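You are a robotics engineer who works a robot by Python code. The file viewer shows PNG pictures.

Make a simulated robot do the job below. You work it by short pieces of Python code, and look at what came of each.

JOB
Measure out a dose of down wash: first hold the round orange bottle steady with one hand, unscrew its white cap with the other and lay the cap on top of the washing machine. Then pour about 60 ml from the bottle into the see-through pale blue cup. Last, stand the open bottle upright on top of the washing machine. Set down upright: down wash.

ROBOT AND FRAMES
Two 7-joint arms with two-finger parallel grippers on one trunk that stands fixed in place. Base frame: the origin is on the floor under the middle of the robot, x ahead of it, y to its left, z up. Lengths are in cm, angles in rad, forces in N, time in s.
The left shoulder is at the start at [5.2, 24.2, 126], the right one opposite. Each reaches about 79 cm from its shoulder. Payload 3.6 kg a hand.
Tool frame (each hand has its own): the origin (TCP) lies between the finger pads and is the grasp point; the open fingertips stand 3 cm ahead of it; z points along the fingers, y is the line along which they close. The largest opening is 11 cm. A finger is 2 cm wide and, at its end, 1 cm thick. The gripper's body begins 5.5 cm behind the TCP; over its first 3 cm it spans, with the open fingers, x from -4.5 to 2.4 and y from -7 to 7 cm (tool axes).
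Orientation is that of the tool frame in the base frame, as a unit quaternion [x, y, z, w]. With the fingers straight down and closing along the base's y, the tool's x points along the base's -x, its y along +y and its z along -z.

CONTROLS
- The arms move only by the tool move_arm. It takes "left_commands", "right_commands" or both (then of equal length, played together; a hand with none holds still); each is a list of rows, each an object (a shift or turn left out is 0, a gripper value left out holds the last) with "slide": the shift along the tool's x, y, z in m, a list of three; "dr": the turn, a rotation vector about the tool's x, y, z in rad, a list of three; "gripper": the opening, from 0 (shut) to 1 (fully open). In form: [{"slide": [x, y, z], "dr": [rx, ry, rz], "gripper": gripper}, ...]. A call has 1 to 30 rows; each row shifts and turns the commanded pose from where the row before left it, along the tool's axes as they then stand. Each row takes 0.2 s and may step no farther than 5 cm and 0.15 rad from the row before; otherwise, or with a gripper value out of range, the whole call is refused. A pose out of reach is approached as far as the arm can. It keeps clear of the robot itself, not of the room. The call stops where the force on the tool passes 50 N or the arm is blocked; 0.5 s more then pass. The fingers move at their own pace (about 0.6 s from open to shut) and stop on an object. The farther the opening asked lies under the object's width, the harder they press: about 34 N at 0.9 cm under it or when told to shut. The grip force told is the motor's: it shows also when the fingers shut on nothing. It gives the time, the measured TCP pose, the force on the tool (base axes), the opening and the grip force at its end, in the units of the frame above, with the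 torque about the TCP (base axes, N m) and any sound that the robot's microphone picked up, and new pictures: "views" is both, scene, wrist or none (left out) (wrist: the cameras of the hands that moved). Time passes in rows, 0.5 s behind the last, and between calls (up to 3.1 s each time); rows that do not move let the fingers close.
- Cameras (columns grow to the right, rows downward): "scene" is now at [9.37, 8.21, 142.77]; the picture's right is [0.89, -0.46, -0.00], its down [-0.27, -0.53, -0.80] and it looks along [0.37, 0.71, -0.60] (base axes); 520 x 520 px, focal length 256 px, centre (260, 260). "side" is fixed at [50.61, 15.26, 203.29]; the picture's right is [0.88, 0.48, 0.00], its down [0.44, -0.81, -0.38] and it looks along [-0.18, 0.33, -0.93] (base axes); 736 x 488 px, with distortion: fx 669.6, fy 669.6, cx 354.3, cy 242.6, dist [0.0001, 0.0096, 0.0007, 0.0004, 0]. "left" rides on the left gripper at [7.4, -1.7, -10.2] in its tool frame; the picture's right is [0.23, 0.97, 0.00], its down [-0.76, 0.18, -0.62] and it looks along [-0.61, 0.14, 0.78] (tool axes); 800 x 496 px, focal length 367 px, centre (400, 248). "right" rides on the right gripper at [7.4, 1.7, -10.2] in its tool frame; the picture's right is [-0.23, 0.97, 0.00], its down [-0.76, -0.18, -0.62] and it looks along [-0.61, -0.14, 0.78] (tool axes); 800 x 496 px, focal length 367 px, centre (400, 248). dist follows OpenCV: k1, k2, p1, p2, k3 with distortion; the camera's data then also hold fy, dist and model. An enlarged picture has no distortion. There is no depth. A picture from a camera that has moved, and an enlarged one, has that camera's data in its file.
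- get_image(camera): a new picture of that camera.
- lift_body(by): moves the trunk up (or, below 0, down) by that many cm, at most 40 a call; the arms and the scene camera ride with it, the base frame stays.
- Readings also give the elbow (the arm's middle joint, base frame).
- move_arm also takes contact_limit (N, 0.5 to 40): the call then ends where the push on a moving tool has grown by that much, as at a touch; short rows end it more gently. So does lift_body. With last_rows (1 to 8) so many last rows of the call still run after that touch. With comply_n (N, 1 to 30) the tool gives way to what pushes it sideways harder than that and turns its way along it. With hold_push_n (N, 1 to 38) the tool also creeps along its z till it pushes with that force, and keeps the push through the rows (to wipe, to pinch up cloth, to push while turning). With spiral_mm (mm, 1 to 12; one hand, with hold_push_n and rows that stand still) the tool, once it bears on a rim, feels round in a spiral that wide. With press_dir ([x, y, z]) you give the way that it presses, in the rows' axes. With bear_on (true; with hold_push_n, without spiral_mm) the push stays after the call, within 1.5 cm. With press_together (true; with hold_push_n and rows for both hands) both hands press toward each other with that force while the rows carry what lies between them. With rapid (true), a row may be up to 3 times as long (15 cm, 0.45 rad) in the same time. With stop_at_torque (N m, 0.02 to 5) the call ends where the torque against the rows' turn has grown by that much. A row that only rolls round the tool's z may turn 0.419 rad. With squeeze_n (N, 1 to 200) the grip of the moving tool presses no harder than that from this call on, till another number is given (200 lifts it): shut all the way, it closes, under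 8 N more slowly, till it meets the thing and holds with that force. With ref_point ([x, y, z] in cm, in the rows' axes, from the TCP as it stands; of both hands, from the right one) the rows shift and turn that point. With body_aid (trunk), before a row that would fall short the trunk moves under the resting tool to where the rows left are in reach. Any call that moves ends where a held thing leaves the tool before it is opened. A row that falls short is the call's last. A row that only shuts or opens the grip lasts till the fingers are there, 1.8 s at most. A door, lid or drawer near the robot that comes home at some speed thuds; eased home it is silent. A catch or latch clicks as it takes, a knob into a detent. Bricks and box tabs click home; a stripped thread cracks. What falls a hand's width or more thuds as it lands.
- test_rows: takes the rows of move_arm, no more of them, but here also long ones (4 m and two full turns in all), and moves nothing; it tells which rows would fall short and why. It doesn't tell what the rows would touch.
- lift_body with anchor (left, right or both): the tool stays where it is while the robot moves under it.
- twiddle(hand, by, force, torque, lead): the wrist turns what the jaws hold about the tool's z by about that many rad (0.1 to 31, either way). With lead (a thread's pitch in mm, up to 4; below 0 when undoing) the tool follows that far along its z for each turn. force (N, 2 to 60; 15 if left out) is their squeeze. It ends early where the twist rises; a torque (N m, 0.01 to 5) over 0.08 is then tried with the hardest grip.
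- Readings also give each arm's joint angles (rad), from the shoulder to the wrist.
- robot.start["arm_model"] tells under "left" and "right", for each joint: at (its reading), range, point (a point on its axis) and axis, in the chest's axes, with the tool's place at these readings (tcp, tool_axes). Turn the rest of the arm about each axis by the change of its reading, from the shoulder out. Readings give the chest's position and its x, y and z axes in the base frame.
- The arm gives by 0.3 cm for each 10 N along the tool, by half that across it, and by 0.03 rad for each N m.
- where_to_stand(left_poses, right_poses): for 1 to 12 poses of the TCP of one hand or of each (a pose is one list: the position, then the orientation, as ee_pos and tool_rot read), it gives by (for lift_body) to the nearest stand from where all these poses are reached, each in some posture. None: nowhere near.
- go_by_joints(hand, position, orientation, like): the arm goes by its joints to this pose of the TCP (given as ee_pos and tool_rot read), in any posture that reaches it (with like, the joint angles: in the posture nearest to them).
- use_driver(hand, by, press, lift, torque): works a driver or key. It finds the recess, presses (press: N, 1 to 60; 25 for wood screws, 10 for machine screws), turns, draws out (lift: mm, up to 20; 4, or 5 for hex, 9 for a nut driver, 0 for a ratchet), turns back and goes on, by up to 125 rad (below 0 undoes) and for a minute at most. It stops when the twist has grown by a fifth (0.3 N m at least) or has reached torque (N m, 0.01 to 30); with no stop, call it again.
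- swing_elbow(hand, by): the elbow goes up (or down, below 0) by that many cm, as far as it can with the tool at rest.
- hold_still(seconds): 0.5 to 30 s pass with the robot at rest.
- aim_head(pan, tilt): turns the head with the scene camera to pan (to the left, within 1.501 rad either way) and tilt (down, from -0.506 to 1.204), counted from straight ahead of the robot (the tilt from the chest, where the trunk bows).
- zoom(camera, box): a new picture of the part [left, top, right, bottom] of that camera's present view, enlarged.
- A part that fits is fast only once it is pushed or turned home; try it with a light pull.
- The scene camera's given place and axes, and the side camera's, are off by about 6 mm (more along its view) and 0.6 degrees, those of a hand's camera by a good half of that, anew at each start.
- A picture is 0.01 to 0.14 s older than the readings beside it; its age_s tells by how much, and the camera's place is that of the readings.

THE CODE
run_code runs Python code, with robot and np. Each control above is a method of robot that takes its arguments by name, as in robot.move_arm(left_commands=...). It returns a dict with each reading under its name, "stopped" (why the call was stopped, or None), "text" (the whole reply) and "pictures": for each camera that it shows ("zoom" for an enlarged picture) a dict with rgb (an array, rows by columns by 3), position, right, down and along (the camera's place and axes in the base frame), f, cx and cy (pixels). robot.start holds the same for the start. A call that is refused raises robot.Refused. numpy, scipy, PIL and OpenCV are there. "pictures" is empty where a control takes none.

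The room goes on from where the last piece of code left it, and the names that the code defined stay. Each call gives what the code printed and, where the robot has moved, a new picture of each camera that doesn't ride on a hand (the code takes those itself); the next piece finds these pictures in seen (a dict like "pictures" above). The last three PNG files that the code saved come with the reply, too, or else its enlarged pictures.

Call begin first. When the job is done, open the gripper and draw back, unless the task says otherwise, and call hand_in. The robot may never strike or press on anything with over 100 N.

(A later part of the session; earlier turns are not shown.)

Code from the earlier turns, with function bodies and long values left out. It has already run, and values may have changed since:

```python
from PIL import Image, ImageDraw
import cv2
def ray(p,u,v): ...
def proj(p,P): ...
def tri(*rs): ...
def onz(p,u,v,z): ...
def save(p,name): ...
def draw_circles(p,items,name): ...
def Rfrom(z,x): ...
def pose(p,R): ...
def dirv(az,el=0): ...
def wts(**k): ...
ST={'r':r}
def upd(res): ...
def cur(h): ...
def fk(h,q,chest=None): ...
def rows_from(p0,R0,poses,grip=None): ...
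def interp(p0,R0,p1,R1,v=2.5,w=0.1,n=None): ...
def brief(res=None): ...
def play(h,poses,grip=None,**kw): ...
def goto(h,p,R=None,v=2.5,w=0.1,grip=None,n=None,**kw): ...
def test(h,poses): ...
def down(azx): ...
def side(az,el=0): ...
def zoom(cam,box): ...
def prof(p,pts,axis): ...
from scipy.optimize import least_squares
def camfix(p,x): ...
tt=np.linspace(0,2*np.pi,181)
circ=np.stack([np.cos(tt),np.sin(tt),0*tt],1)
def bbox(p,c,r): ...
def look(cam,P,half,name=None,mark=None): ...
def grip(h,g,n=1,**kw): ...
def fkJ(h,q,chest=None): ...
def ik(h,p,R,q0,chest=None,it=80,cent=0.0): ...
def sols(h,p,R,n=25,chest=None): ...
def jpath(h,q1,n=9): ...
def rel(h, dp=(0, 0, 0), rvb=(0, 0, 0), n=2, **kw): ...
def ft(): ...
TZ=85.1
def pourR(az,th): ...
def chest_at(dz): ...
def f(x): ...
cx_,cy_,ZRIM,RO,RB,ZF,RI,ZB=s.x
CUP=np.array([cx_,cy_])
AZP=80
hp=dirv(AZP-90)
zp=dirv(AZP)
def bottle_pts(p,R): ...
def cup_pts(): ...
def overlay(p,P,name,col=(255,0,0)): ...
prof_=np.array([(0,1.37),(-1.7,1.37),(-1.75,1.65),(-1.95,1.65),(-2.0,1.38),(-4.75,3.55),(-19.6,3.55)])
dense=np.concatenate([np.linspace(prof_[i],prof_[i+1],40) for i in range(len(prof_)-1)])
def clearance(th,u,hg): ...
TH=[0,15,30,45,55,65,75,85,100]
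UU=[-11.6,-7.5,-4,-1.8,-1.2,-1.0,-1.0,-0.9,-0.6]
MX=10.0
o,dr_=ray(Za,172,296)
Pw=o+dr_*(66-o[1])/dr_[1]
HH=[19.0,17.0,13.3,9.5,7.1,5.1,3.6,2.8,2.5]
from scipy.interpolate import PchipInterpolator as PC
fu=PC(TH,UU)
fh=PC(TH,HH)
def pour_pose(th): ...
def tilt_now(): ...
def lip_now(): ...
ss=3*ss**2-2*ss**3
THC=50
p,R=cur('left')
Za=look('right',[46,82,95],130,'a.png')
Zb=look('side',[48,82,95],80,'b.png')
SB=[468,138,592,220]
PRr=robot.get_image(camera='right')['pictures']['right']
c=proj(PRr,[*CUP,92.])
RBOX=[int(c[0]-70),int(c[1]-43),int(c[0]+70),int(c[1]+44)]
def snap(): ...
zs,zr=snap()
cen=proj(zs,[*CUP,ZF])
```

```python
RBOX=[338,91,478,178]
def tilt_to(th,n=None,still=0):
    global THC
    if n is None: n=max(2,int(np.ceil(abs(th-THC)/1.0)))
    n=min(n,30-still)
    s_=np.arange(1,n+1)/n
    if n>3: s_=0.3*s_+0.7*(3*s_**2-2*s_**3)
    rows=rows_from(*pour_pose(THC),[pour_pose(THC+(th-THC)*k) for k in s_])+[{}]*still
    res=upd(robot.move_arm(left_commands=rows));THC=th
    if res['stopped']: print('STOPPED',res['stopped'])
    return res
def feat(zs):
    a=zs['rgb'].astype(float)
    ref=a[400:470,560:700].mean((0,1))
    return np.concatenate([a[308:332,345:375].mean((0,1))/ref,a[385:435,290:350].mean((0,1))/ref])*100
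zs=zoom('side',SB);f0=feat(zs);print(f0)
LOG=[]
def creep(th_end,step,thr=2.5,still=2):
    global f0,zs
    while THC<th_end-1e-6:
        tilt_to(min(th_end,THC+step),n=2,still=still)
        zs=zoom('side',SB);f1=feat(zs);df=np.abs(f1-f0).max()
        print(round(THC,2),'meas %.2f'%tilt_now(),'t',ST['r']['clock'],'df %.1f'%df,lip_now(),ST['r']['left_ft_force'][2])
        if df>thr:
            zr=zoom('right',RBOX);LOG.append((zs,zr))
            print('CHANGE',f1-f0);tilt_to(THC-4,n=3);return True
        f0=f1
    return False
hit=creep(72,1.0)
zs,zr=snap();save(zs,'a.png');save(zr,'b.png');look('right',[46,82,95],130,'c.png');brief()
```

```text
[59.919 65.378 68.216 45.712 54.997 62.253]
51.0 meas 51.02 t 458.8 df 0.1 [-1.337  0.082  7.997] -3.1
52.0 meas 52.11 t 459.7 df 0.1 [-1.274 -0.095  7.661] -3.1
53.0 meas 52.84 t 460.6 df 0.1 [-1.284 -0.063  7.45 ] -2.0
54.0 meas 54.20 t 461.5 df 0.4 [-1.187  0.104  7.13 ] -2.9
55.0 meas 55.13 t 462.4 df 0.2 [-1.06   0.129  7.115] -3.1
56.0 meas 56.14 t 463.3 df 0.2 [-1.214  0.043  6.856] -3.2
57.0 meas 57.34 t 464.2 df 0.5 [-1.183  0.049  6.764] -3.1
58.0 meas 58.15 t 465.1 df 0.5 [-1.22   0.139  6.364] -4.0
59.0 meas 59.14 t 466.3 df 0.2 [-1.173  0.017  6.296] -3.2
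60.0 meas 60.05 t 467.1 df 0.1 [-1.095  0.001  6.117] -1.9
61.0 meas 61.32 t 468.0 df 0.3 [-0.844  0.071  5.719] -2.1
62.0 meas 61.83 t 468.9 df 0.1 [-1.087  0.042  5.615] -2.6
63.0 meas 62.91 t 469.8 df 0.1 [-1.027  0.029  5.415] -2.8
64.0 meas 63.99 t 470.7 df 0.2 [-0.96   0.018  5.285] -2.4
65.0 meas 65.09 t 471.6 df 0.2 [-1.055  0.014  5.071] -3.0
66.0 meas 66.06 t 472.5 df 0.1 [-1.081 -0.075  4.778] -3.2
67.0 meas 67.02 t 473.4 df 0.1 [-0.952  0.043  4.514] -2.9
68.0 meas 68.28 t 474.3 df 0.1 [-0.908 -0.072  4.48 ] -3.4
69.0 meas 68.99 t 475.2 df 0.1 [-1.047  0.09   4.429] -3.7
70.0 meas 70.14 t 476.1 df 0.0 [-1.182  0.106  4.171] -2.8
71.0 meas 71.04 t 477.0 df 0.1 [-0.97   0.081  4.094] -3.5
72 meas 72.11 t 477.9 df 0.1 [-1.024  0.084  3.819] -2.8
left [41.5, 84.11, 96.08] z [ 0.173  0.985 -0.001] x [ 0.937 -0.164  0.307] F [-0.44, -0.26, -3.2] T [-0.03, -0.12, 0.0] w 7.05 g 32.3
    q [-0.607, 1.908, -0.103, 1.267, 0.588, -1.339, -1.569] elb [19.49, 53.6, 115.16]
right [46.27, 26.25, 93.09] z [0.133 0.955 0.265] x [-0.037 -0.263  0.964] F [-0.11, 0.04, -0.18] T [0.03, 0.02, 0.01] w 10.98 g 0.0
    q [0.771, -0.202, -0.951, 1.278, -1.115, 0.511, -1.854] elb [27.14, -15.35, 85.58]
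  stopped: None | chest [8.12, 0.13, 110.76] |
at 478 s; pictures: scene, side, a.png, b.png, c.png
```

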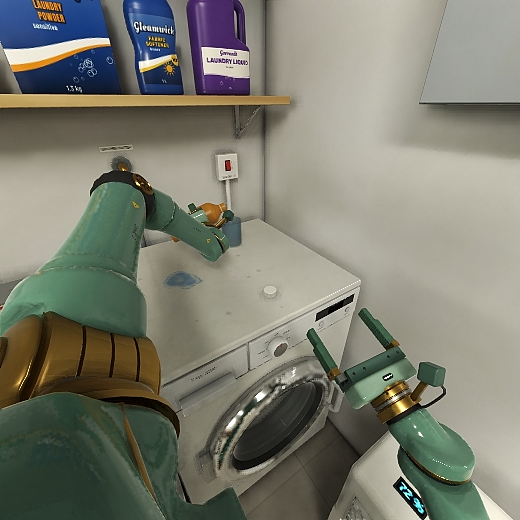

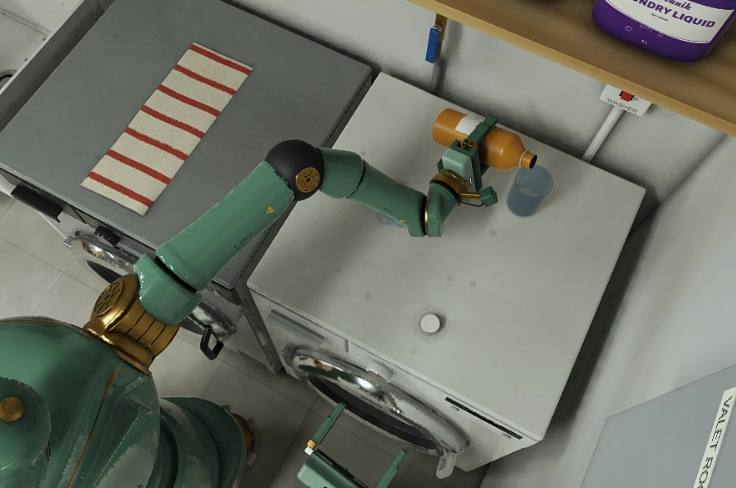

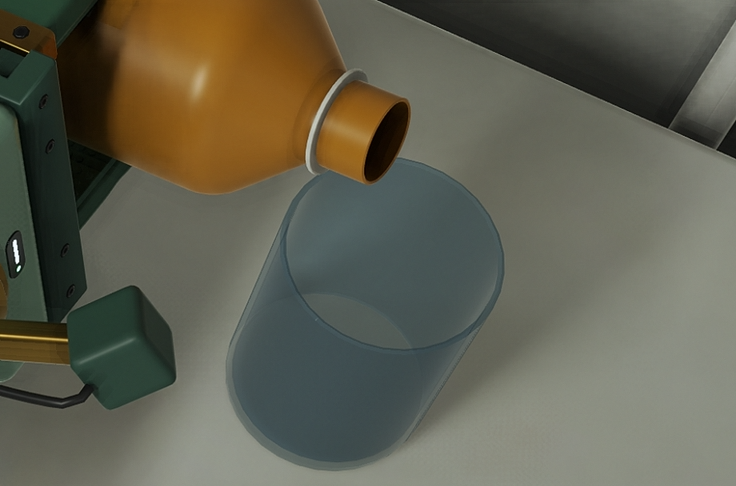

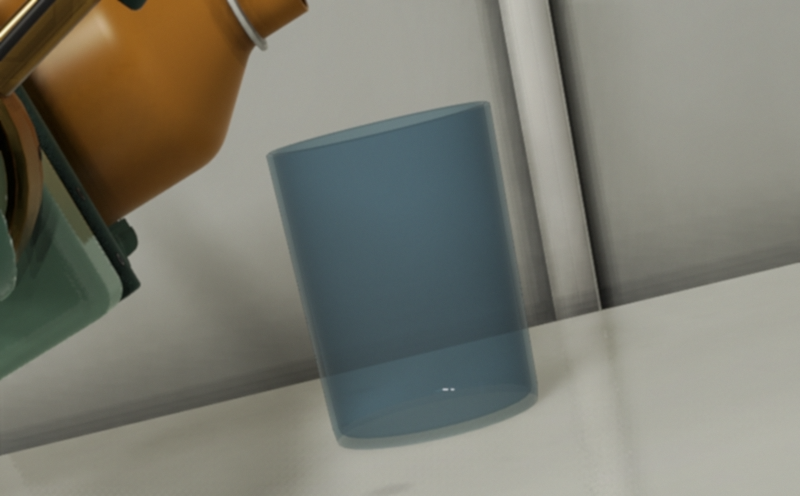

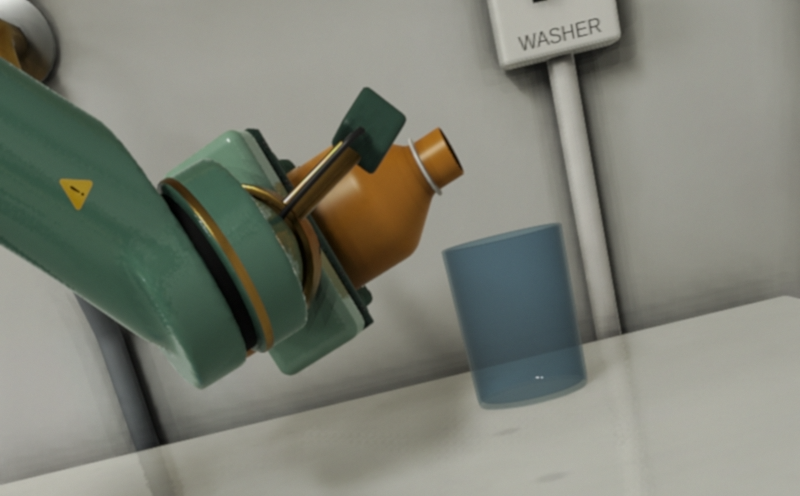

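```python
old=pour_pose(THC)
UU=[-11.6,-7.5,-4,-1.8,-1.2,-1.0,-0.75,-0.35,-0.25]
fu=PC(TH,UU)
print([np.round(clearance(t,float(fu(t))-0.4,float(fh(t))),2) for t in (72,76,80,85,90)],[np.round(clearance(t,float(fu(t)),float(fh(t))),2) for t in (72,76,80,85,90)])
upd(robot.move_arm(left_commands=rows_from(*old,[pour_pose(THC)])+[{}]))
upd(robot.hold_still(seconds=30));W72=ST['r']['left_mean force'];print('weight at 72',W72)
zs=zoom('side',SB);f0=feat(zs)
hit=creep(80,0.5,still=3)
zs,zr=snap();save(zs,'a.png');save(zr,'b.png');look('right',[46,82,95],130,'c.png');brief()
```

```text
[array([1.56, 4.77]), array([1.49, 5.57]), array([1.39, 6.49]), array([1.39, 7.85]), array([1.58, 9.4 ])] [array([1.22, 4.77]), array([1.17, 5.57]), array([1.09, 6.49]), array([1.11, 7.85]), array([1.33, 9.4 ])]
weight at 72 [0.0, 0.02, -2.99]
72.5 meas 72.45 t 510.2 df 0.2 [-0.898 -0.026  3.871] -3.0
73.0 meas 73.19 t 511.3 df 0.2 [-0.958  0.048  3.722] -3.1
73.5 meas 73.51 t 512.4 df 0.1 [-0.847  0.046  3.647] -2.6
74.0 meas 74.02 t 513.5 df 0.1 [-1.029  0.085  3.657] -2.9
74.5 meas 74.73 t 514.7 df 0.1 [-1.086  0.007  3.613] -3.4
75.0 meas 75.08 t 515.7 df 0.1 [-1.063 -0.02   3.582] -3.6
75.5 meas 75.63 t 516.8 df 0.2 [-0.809 -0.004  3.537] -3.2
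76.0 meas 75.89 t 517.9 df 0.1 [-0.808 -0.048  3.491] -2.4
76.5 meas 76.77 t 519.0 df 0.1 [-0.748  0.005  3.297] -3.0
77.0 meas 77.12 t 520.1 df 0.0 [-0.813 -0.024  3.225] -3.3
77.5 meas 77.38 t 521.2 df 0.2 [-0.638 -0.088  3.17 ] -3.9
78.0 meas 78.09 t 522.3 df 0.1 [-0.771  0.071  3.276] -3.6
78.5 meas 78.50 t 523.4 df 0.1 [-0.686 -0.018  3.022] -2.5
79.0 meas 78.77 t 524.5 df 0.1 [-0.683 -0.062  3.185] -2.2
79.5 meas 79.66 t 525.6 df 0.1 [-0.625 -0.039  3.109] -2.3
80 meas 79.91 t 526.7 df 0.1 [-0.612 -0.06   3.074] -3.1
left [41.74, 83.95, 96.7] z [0.175 0.985 0.003] x [ 0.969 -0.173  0.175] F [-0.1, -0.5, -2.93] T [0.0, -0.06, 0.0] w 7.05 g 32.6
    q [-0.597, 1.946, -0.152, 1.276, 0.62, -1.335, -1.682] elb [20.16, 53.59, 115.67]
right [46.27, 26.25, 93.09] z [0.132 0.955 0.266] x [-0.038 -0.264  0.964] F [0.01, -0.35, -0.3] T [-0.01, -0.02, -0.01] w 10.98 g 0.0
    q [0.771, -0.202, -0.951, 1.276, -1.115, 0.511, -1.854] elb [27.14, -15.35, 85.58]
  stopped: None | chest [8.12, 0.12, 110.76] |
at 527 s; pictures: scene, side, a.png, b.png, c.png
```

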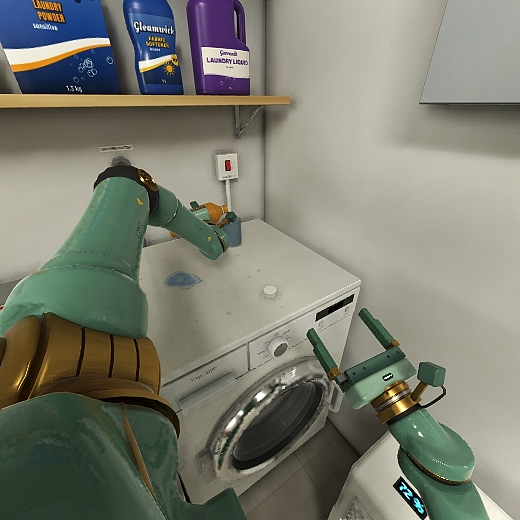

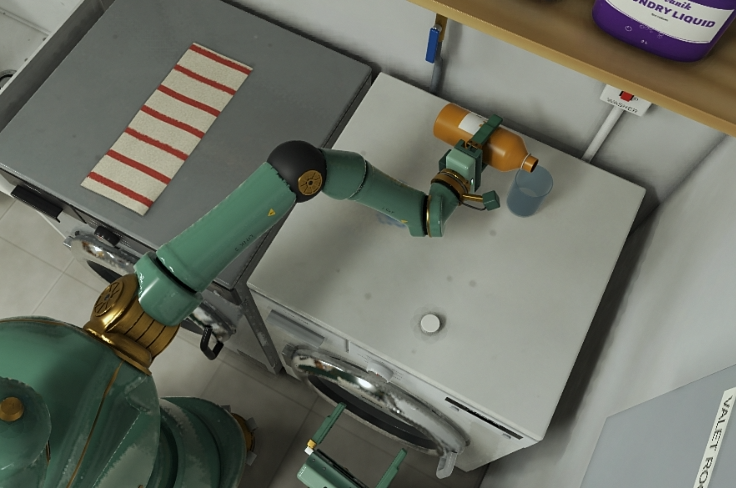

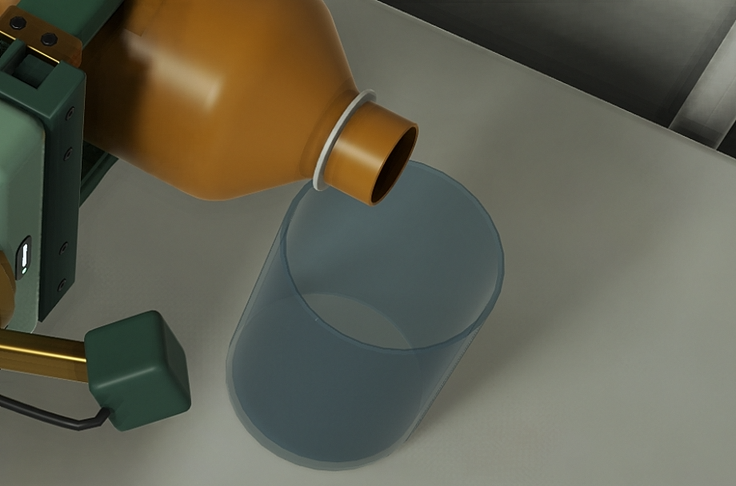

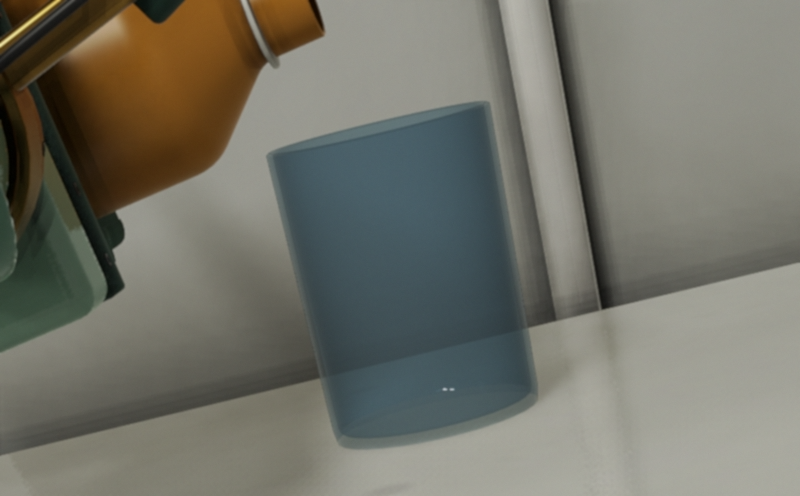

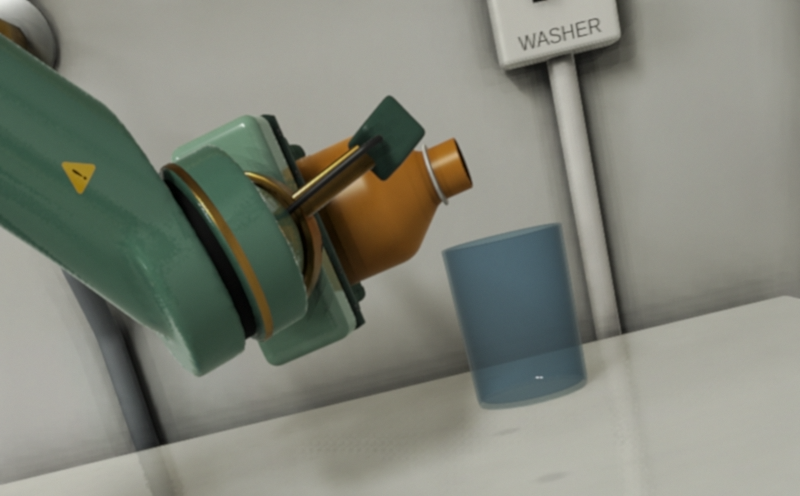

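```python
def blur(z,s=2): return cv2.GaussianBlur(z['rgb'].astype(np.float32),(0,0),s)
mS=np.zeros(zs['rgb'].shape[:2],np.uint8);cv2.ellipse(mS,(332,378),(85,78),0,0,360,1,-1);cv2.ellipse(mS,(380,290),(70,40),0,0,360,1,-1);mS=mS>0
mR=np.zeros(zr['rgb'].shape[:2],np.uint8);cv2.fillPoly(mR,[np.array([[325,80],[440,60],[450,95],[320,122]])],1);cv2.fillPoly(mR,[np.array([[305,175],[475,135],[505,300],[335,345]])],1);mR=mR>0
def dmax(a,b,m):
    A=blur(a);Bb=blur(b);A*=Bb[m].mean(0)/A[m].mean(0);return np.abs(A-Bb).max(2)[m].max()
def creep2(th_end,step,still=3,thr=9):
    global zs,zr
    zs,zr=snap();f0=feat(zs)
    while THC<th_end-1e-6:
        tilt_to(min(th_end,THC+step),n=2,still=still)
        zs1,zr1=snap();f1=feat(zs1);df=np.abs(f1-f0).max();d1=dmax(zs1,zs,mS);d2=dmax(zr1,zr,mR);zs,zr=zs1,zr1
        print(round(THC,2),'meas %.2f'%tilt_now(),'t',ST['r']['clock'],'df %.1f %.1f %.1f'%(df,d1,d2),lip_now())
        if df>2.5 or d1>thr or d2>thr:
            LOG.append((zs,zr));print('CHANGE',f1-f0);tilt_to(THC-3,n=3);return True
    return False
hit=creep2(88,0.4)
if hit: save(LOG[-1][0],'a.png');save(LOG[-1][1],'b.png')
zs,zr=snap();save(zr,'c.png')
if not hit: save(zs,'a.png')
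brief()
```

```text
80.4 meas 80.34 t 527.8 df 0.1 1.3 2.0 [-0.671  0.079  2.949]
80.8 meas 80.88 t 528.9 df 0.1 1.1 2.8 [-0.582 -0.025  2.934]
81.2 meas 81.29 t 530.0 df 0.1 1.4 2.4 [-0.577 -0.058  2.881]
81.6 meas 81.64 t 531.1 df 0.1 1.2 2.0 [-0.596  0.144  2.949]
82.0 meas 82.26 t 532.2 df 0.1 1.3 1.9 [-0.589  0.072  2.851]
82.4 meas 82.60 t 533.3 df 0.1 1.3 1.3 [-0.551  0.029  2.731]
82.8 meas 82.60 t 534.4 df 0.1 1.3 1.7 [-0.459  0.086  2.871]
83.2 meas 83.03 t 535.5 df 0.0 1.3 2.0 [-0.416 -0.03   2.756]
83.6 meas 83.56 t 536.8 df 0.1 1.4 1.6 [-0.33   0.027  2.852]
84.0 meas 83.83 t 538.3 df 0.0 1.3 2.2 [-0.324  0.006  2.814]
84.4 meas 84.31 t 539.9 df 0.0 1.2 2.7 [-0.407  0.002  2.619]
84.8 meas 84.94 t 541.4 df 0.2 1.4 1.8 [-0.462  0.111  2.718]
85.2 meas 85.20 t 543.1 df 0.1 1.1 1.4 [-0.457  0.027  2.813]
85.6 meas 85.69 t 544.6 df 0.1 1.4 1.6 [-0.358 -0.011  2.636]
86.0 meas 86.13 t 546.3 df 0.1 1.3 1.5 [-0.462  0.052  2.61 ]
86.4 meas 86.66 t 547.7 df 0.1 1.2 34.5 [-0.576  0.002  2.586]
CHANGE [-0.066 -0.058 -0.134  0.001  0.056  0.077]
left [41.9, 84.17, 97.1] z [0.178 0.984 0.004] x [ 0.978 -0.177  0.113] F [-0.1, 0.0, -2.1] T [-0.03, -0.05, 0.02] w 7.05 g 32.3
    q [-0.593, 1.965, -0.171, 1.272, 0.635, -1.325, -1.737] elb [20.53, 53.33, 116.25]
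right [46.27, 26.26, 93.09] z [0.132 0.955 0.266] x [-0.038 -0.264  0.964] F [-0.2, 0.2, -0.1] T [0.02, -0.01, -0.03] w 10.98 g 0.2
    q [0.771, -0.202, -0.951, 1.278, -1.115, 0.511, -1.854] elb [27.14, -15.35, 85.58]
  stopped: None | chest [8.12, 0.14, 110.75] |
at 550 s; pictures: scene, side, a.png, b.png, c.png
```

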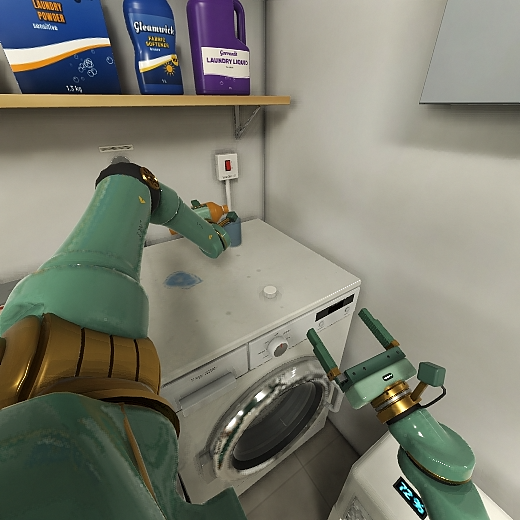

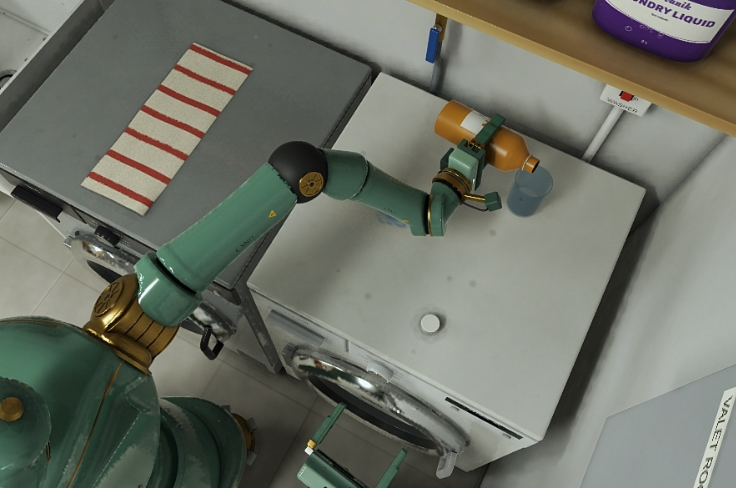

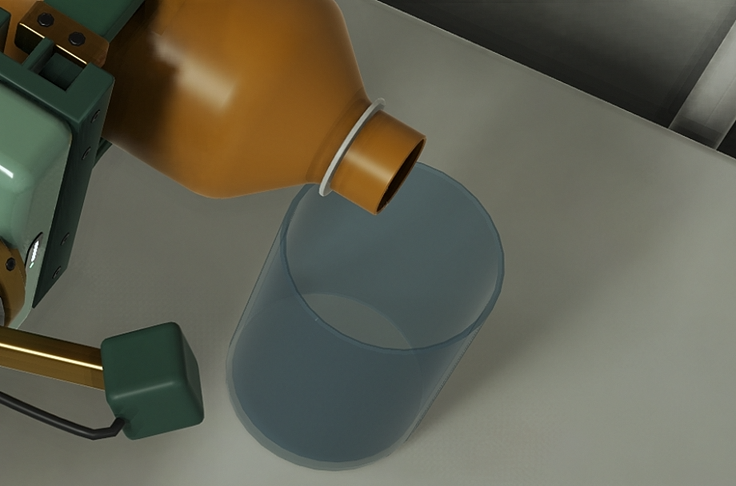

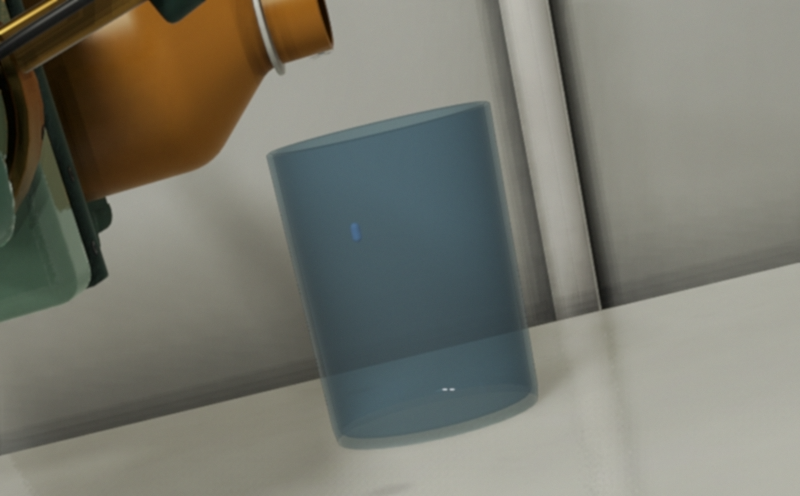

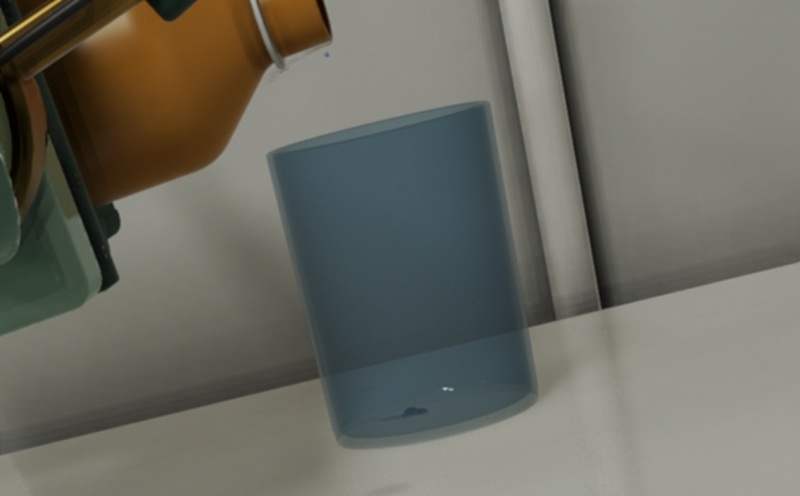

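```python
upd(robot.hold_still(seconds=2))
look('right',[*CUP,94]-3*hp,66,'a.png')
look('side',[*CUP,88]-3*hp,62,'b.png')
look('right',[*CUP,86]-6*hp,75,'c.png')
print(ST['r']['text'].split('head pan')[-1])
```

```text
, tilt: [1.0, 0.548]
at 554 s; pictures: scene, side, a.png, b.png, c.png
```

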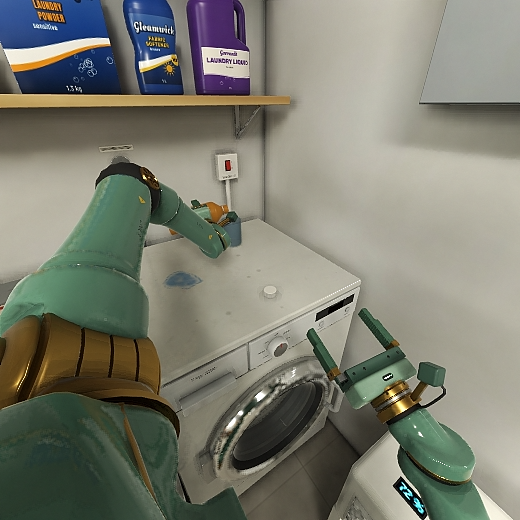

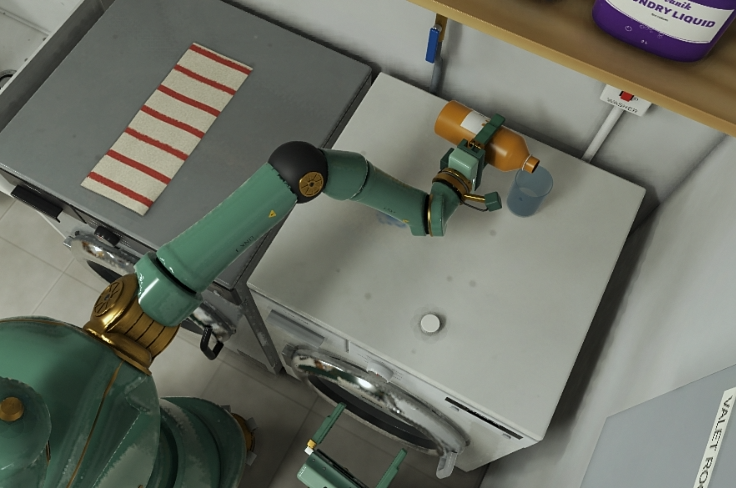

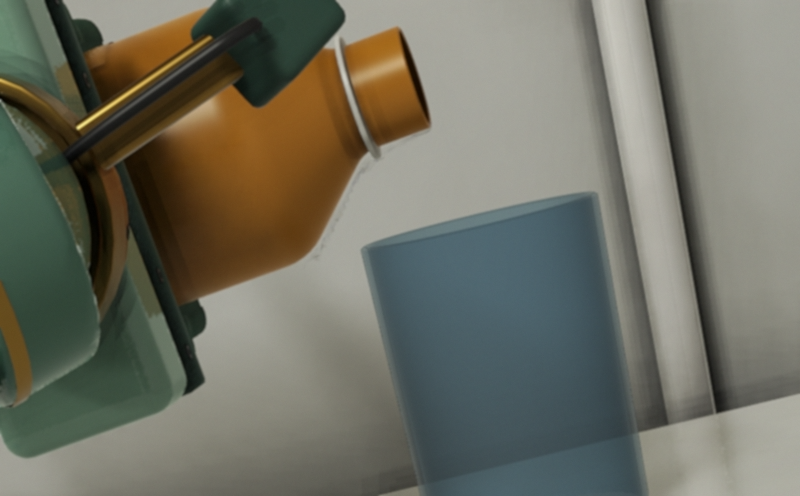

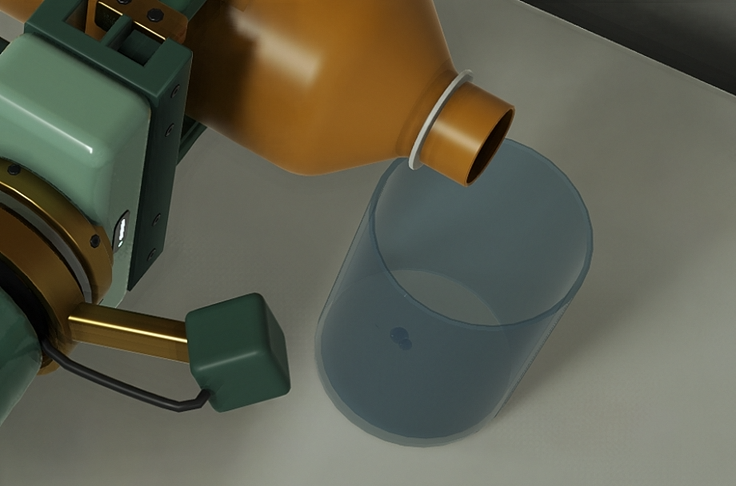

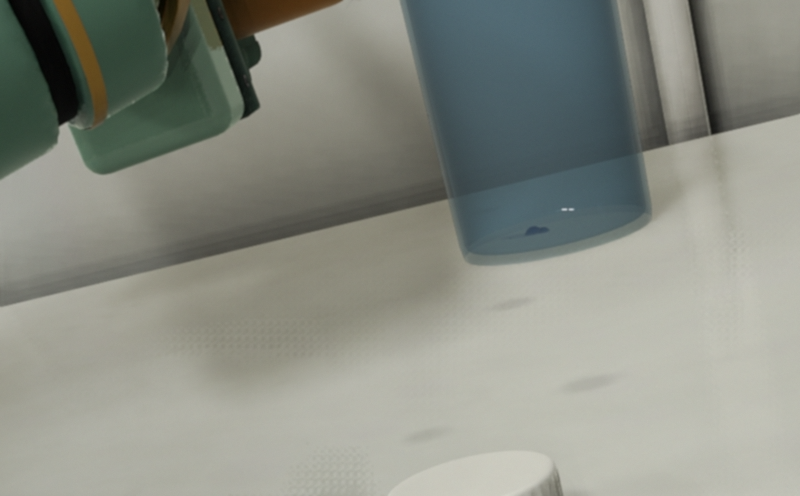

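```python
old=pour_pose(THC)
TH=[0,15,30,45,55,65,75,82,90,100]
UU=[-11.6,-7.5,-4,-1.8,-1.0,-0.4,0.2,0.5,0.5,0.4]
HH=[19.0,17.0,13.3,9.6,7.6,6.0,4.5,3.6,3.1,2.8]
fu=PC(TH,UU);fh=PC(TH,HH)
print([np.round(clearance(t,float(fu(t))-0.4,float(fh(t)))[0],2) for t in (55,65,72,76,80,83,86,90,93)])
upd(robot.move_arm(left_commands=rows_from(*old,interp(*old,*pour_pose(THC),n=8))+[{}]*3));print(tilt_now(),lip_now())
look('right',[*CUP,93]-2*hp,75,'c.png')
def pulse(top,hold,back=82.,up=3,dn=2):
    global THC
    ths=list(THC+(top-THC)*np.array([0.35,0.8,1.0] if up==3 else np.arange(1,up+1)/up))+[top]*hold+list(top+(back-top)*np.array([0.6,0.9,1.0]))
    res=upd(robot.move_arm(left_commands=rows_from(*pour_pose(THC),[pour_pose(t) for t in ths])));THC=back
    if res['stopped']: print('STOPPED',res['stopped'])
    return res
t0=ST['r']['clock'];res=pulse(89.5,4);print(res['clock']-t0,res['text'].split('head pan')[-1])
upd(robot.hold_still(seconds=15));print(ST['r']['left_mean force'],tilt_now())
zs,zr=snap();save(zs,'a.png');save(zr,'b.png')
```

```text
[np.float64(2.85), np.float64(2.12), np.float64(1.56), np.float64(1.32), np.float64(1.12), np.float64(1.15), np.float64(1.26), np.float64(1.44), np.float64(1.6)]
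83.42861349374462 [0.353 0.081 3.315]
2.2999999999999545 , tilt: [1.0, 0.548]
[-0.03, 0.04, -2.84] 81.87073509406713
at 573 s; pictures: scene, side, c.png, a.png, b.png
```

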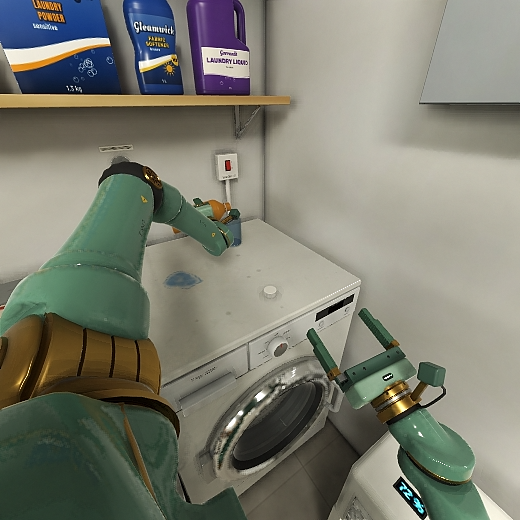

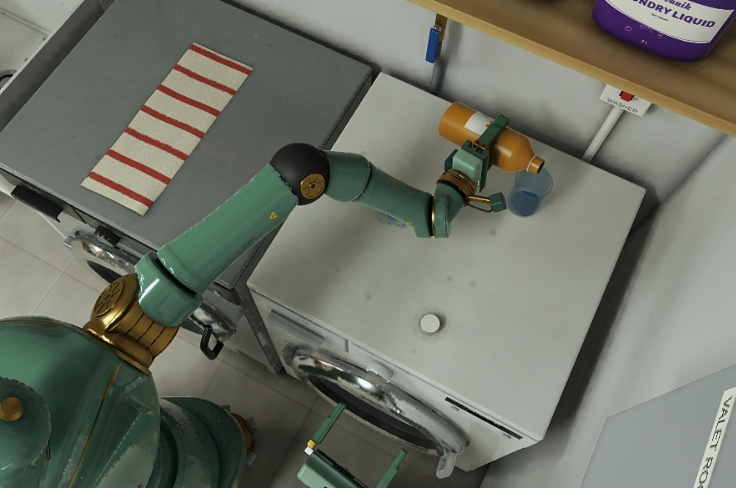

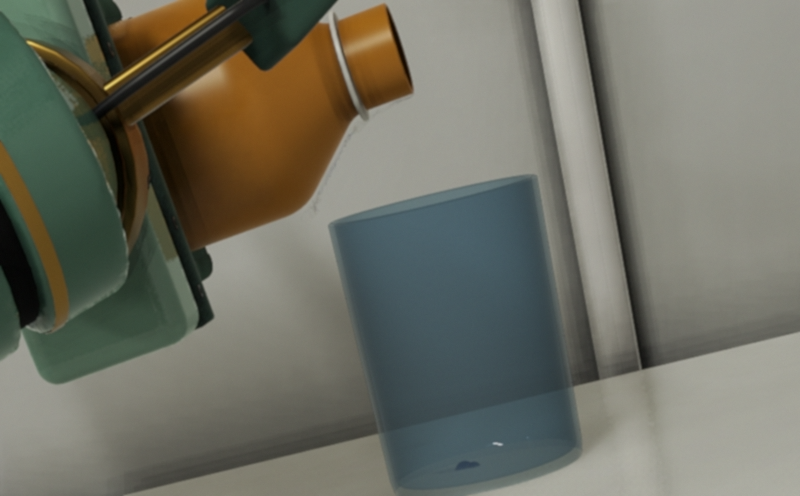

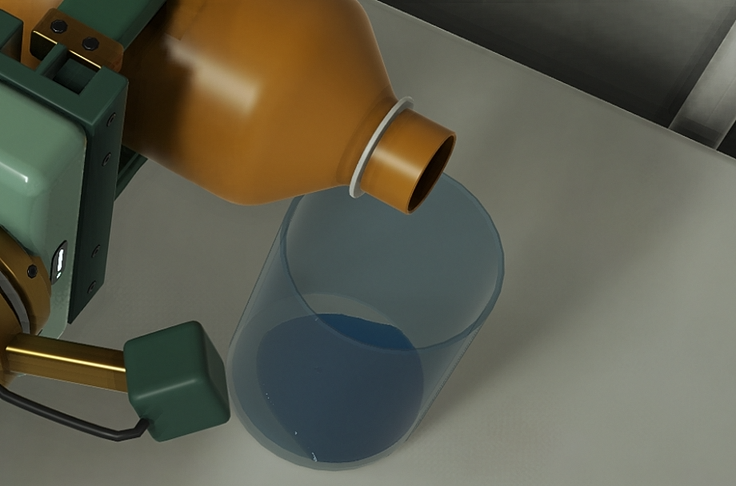

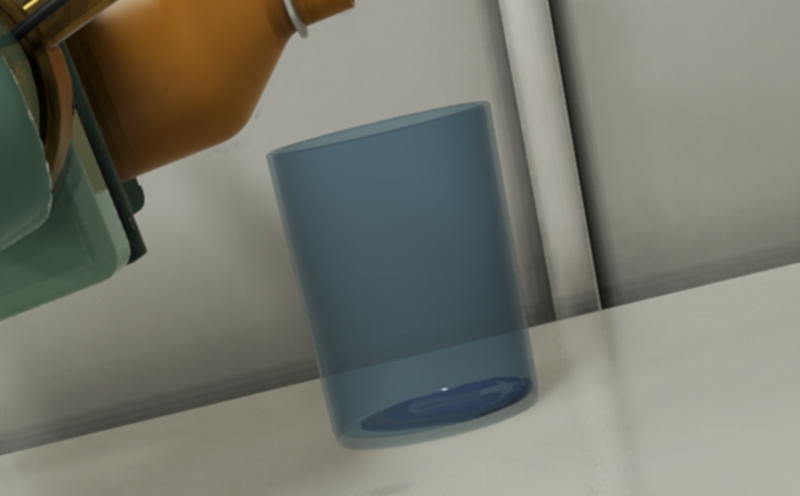

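```python
res=pulse(90.2,15);print(res['text'].split('head pan')[-1])
upd(robot.hold_still(seconds=20));print(ST['r']['left_mean force'],tilt_now())
zs,zr=snap();save(zs,'a.png');save(zr,'b.png')
look('right',[*CUP,86]-6*hp,75,'c.png')
```

```text
, tilt: [1.0, 0.548]
[-0.01, 0.05, -2.83] 82.01609383620047
at 598 s; pictures: scene, side, a.png, b.png, c.png
```

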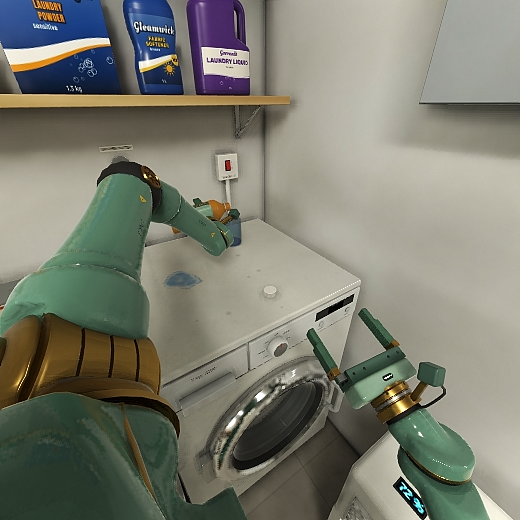

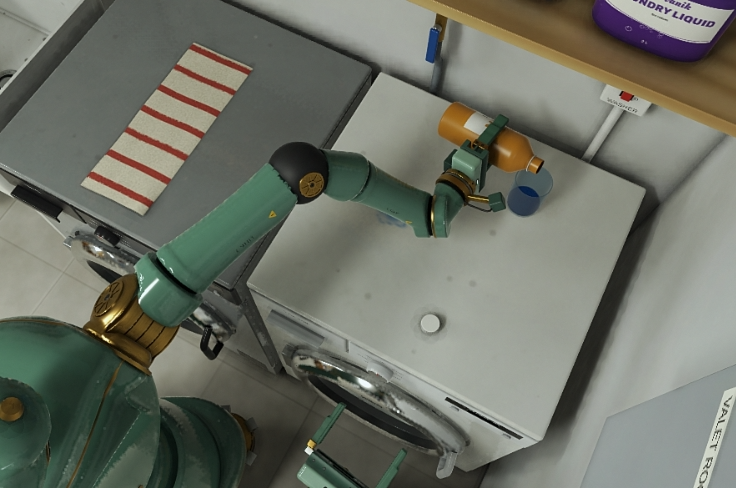

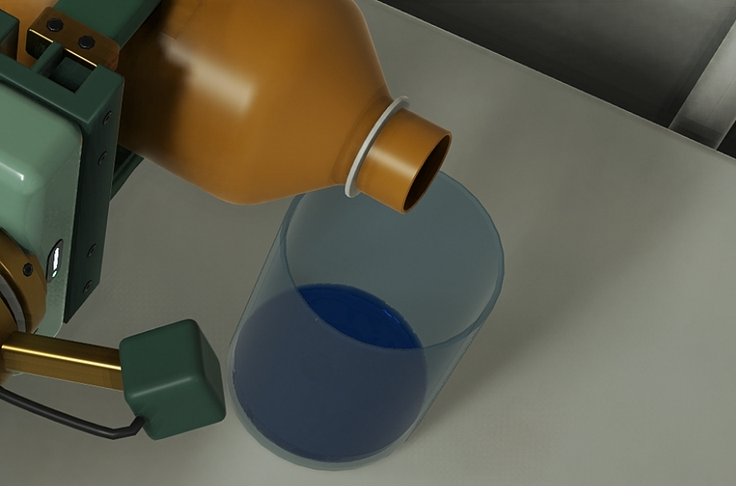

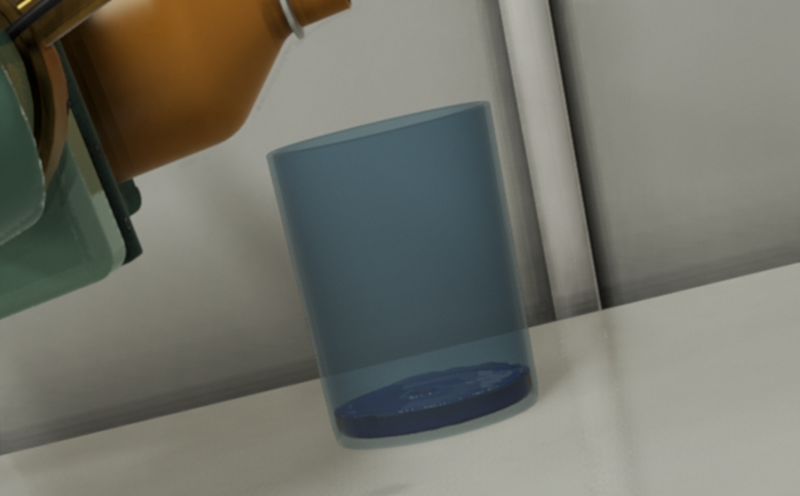

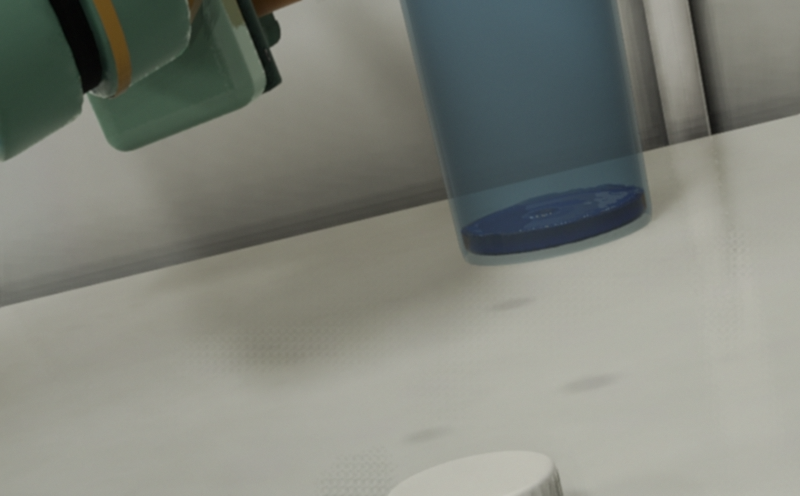

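```python
def vol(h): 
    r1=RI+0.018*h; return np.pi*h*(RI*RI+RI*r1+r1*r1)/3
def liquid_mask(z,thr=None):
    a=cv2.GaussianBlur(z['rgb'].astype(np.float32),(0,0),1.2)
    s=(a[...,2]-a[...,1])/(a.sum(2)/3+5)
    return s
def level(z,name=None,thr=0.36,h0=1.0):
    s=liquid_mask(z);m=(s>thr).astype(np.uint8)
    m=cv2.morphologyEx(m,cv2.MORPH_CLOSE,np.ones((5,5),np.uint8));m=cv2.morphologyEx(m,cv2.MORPH_OPEN,np.ones((5,5),np.uint8))
    cs,_=cv2.findContours(m,cv2.RETR_EXTERNAL,cv2.CHAIN_APPROX_NONE);c=max(cs,key=cv2.contourArea)[:,0,:].astype(float)
    ang=np.linspace(0,2*np.pi,72,endpoint=False);D=np.stack([np.cos(ang),np.sin(ang)],1)
    sup=(c@D.T).max(0)+0.5
    def model(x):
        h=x[0];P=np.concatenate([np.array([*CUP,ZF])+(RI+x[3])*circ,np.array([*CUP,ZF+h])+(RI+0.018*h+x[3])*circ]);return proj(z,P)+x[1:3]
    r=least_squares(lambda x:(model(x)@D.T).max(0)-sup,[h0,0,0,0],loss='soft_l1')
    if name:
        im=Image.fromarray(z['rgb'].astype(np.uint8));d=ImageDraw.Draw(im)
        for a in model(r.x)[::3]: d.ellipse([a[0]-.6,a[1]-.6,a[0]+.6,a[1]+.6],fill=(255,0,0))
        for a in c[::4]: d.point(tuple(a),fill=(255,255,0))
        im.save(name)
    return r.x,round(vol(r.x[0]),1),round(float(np.std(r.fun)),2)
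s=liquid_mask(zr);print(s[400:445:3,430].round(2),s[360:400:3,430].round(2))
s=liquid_mask(zs);print(s[270:480:10,335].round(2))
for thr in (0.25,0.3): print(level(zr,'a.png',thr),level(zs,'b.png',thr))
```

```text
[ 0.26  0.23  0.18  0.18  0.16  0.17  0.2   0.25  0.27  0.2   0.01 -0.04 -0.04 -0.05 -0.05] [0.07 0.07 0.06 0.07 0.15 0.22 0.28 0.28 0.32 0.28 0.23 0.2  0.26 0.26]
[-0.01 -0.01  0.85  0.92  0.89  0.89  0.32  0.24  0.24  0.23  0.24  0.23  0.25  0.24  0.24  0.24  0.24  0.23  0.22  0.14 -0.07]
(array([  0.192, -44.106, -13.572,  -0.917]), np.float64(6.0), 2.35) (array([  0.   ,  16.162, -24.96 ,  -1.321]), np.float64(0.0), 13.49)
(array([  0.421,  54.387, -30.695,  -2.851]), np.float64(13.1), 2.3) (array([  0.   ,  14.926, -25.102,  -1.359]), np.float64(0.0), 15.52)
at 598 s; pictures: a.png, b.png
```

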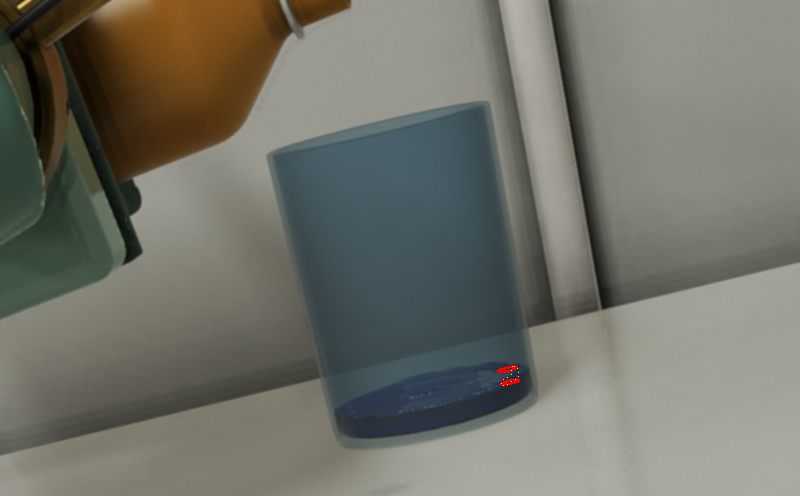

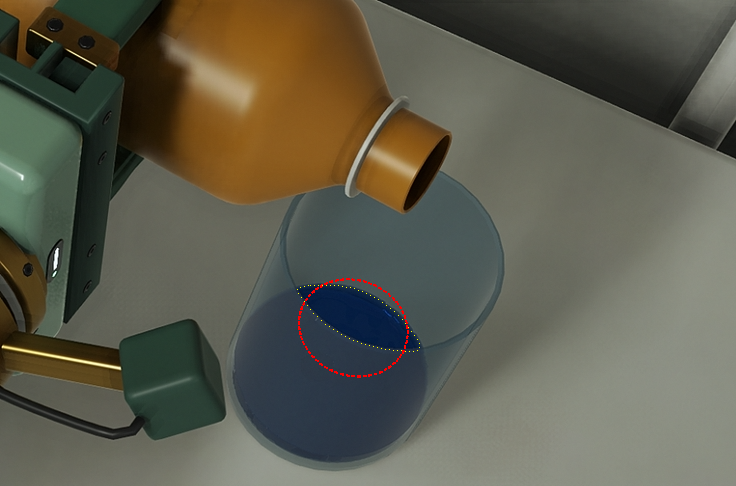

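```python
s=liquid_mask(zr);print(s[150:380:12,410].round(2))
for thr in (0.125,0.14): print(level(zr,'a.png',thr),level(zs,'b.png',thr))
```

```text
[0.09 0.1  0.09 0.09 0.09 0.09 0.08 0.07 0.07 0.07 0.07 0.08 0.08 0.06 0.07 0.07 0.06 0.07 0.08 0.19]
(array([  0.671, -20.732,  -5.223,  -0.116]), np.float64(20.9), 1.18) (array([-1.609, -2.96 ,  7.987, -0.218]), np.float64(-49.5), 1.07)
(array([  0.659, -20.836,  -5.195,  -0.132]), np.float64(20.5), 1.33) (array([-1.849, -1.918,  6.475, -0.282]), np.float64(-56.8), 1.3)
at 598 s; pictures: a.png, b.png
```

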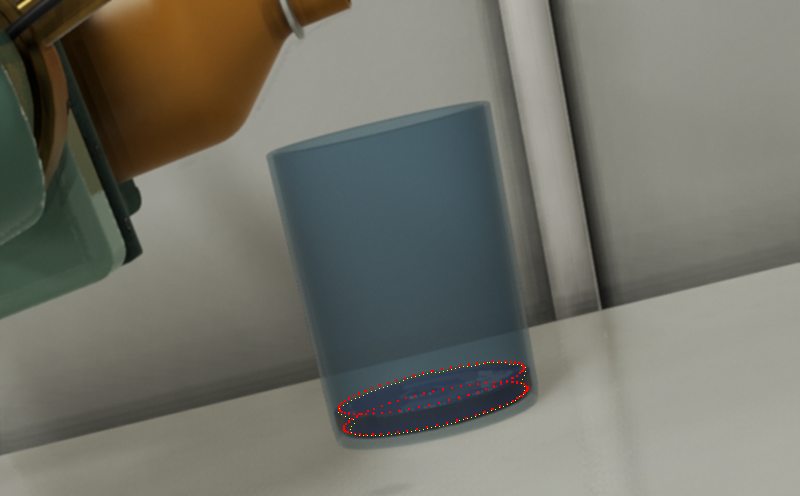

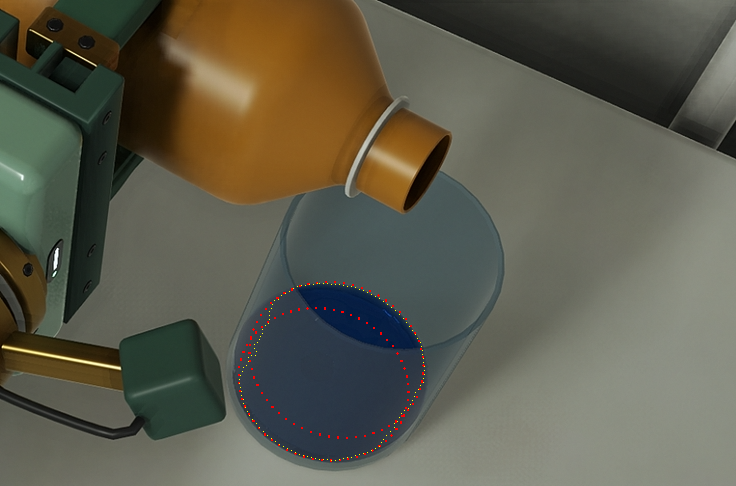

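```python
res=pulse(91.6,20,back=83);print(res['text'].split('head pan')[-1])
upd(robot.hold_still(seconds=30));print(ST['r']['left_mean force'],tilt_now())
zs,zr=snap();save(zs,'a.png')
print(level(zr,'b.png',0.125))
look('right',[*CUP,86]-6*hp,75,'c.png')
```

```text
, tilt: [1.0, 0.548]
[0.04, -0.02, -2.54] 83.09192694890262
(array([  1.32 , -18.631,  -1.949,  -0.2  ]), np.float64(41.3), 3.5)
at 634 s; pictures: scene, side, a.png, b.png, c.png
```

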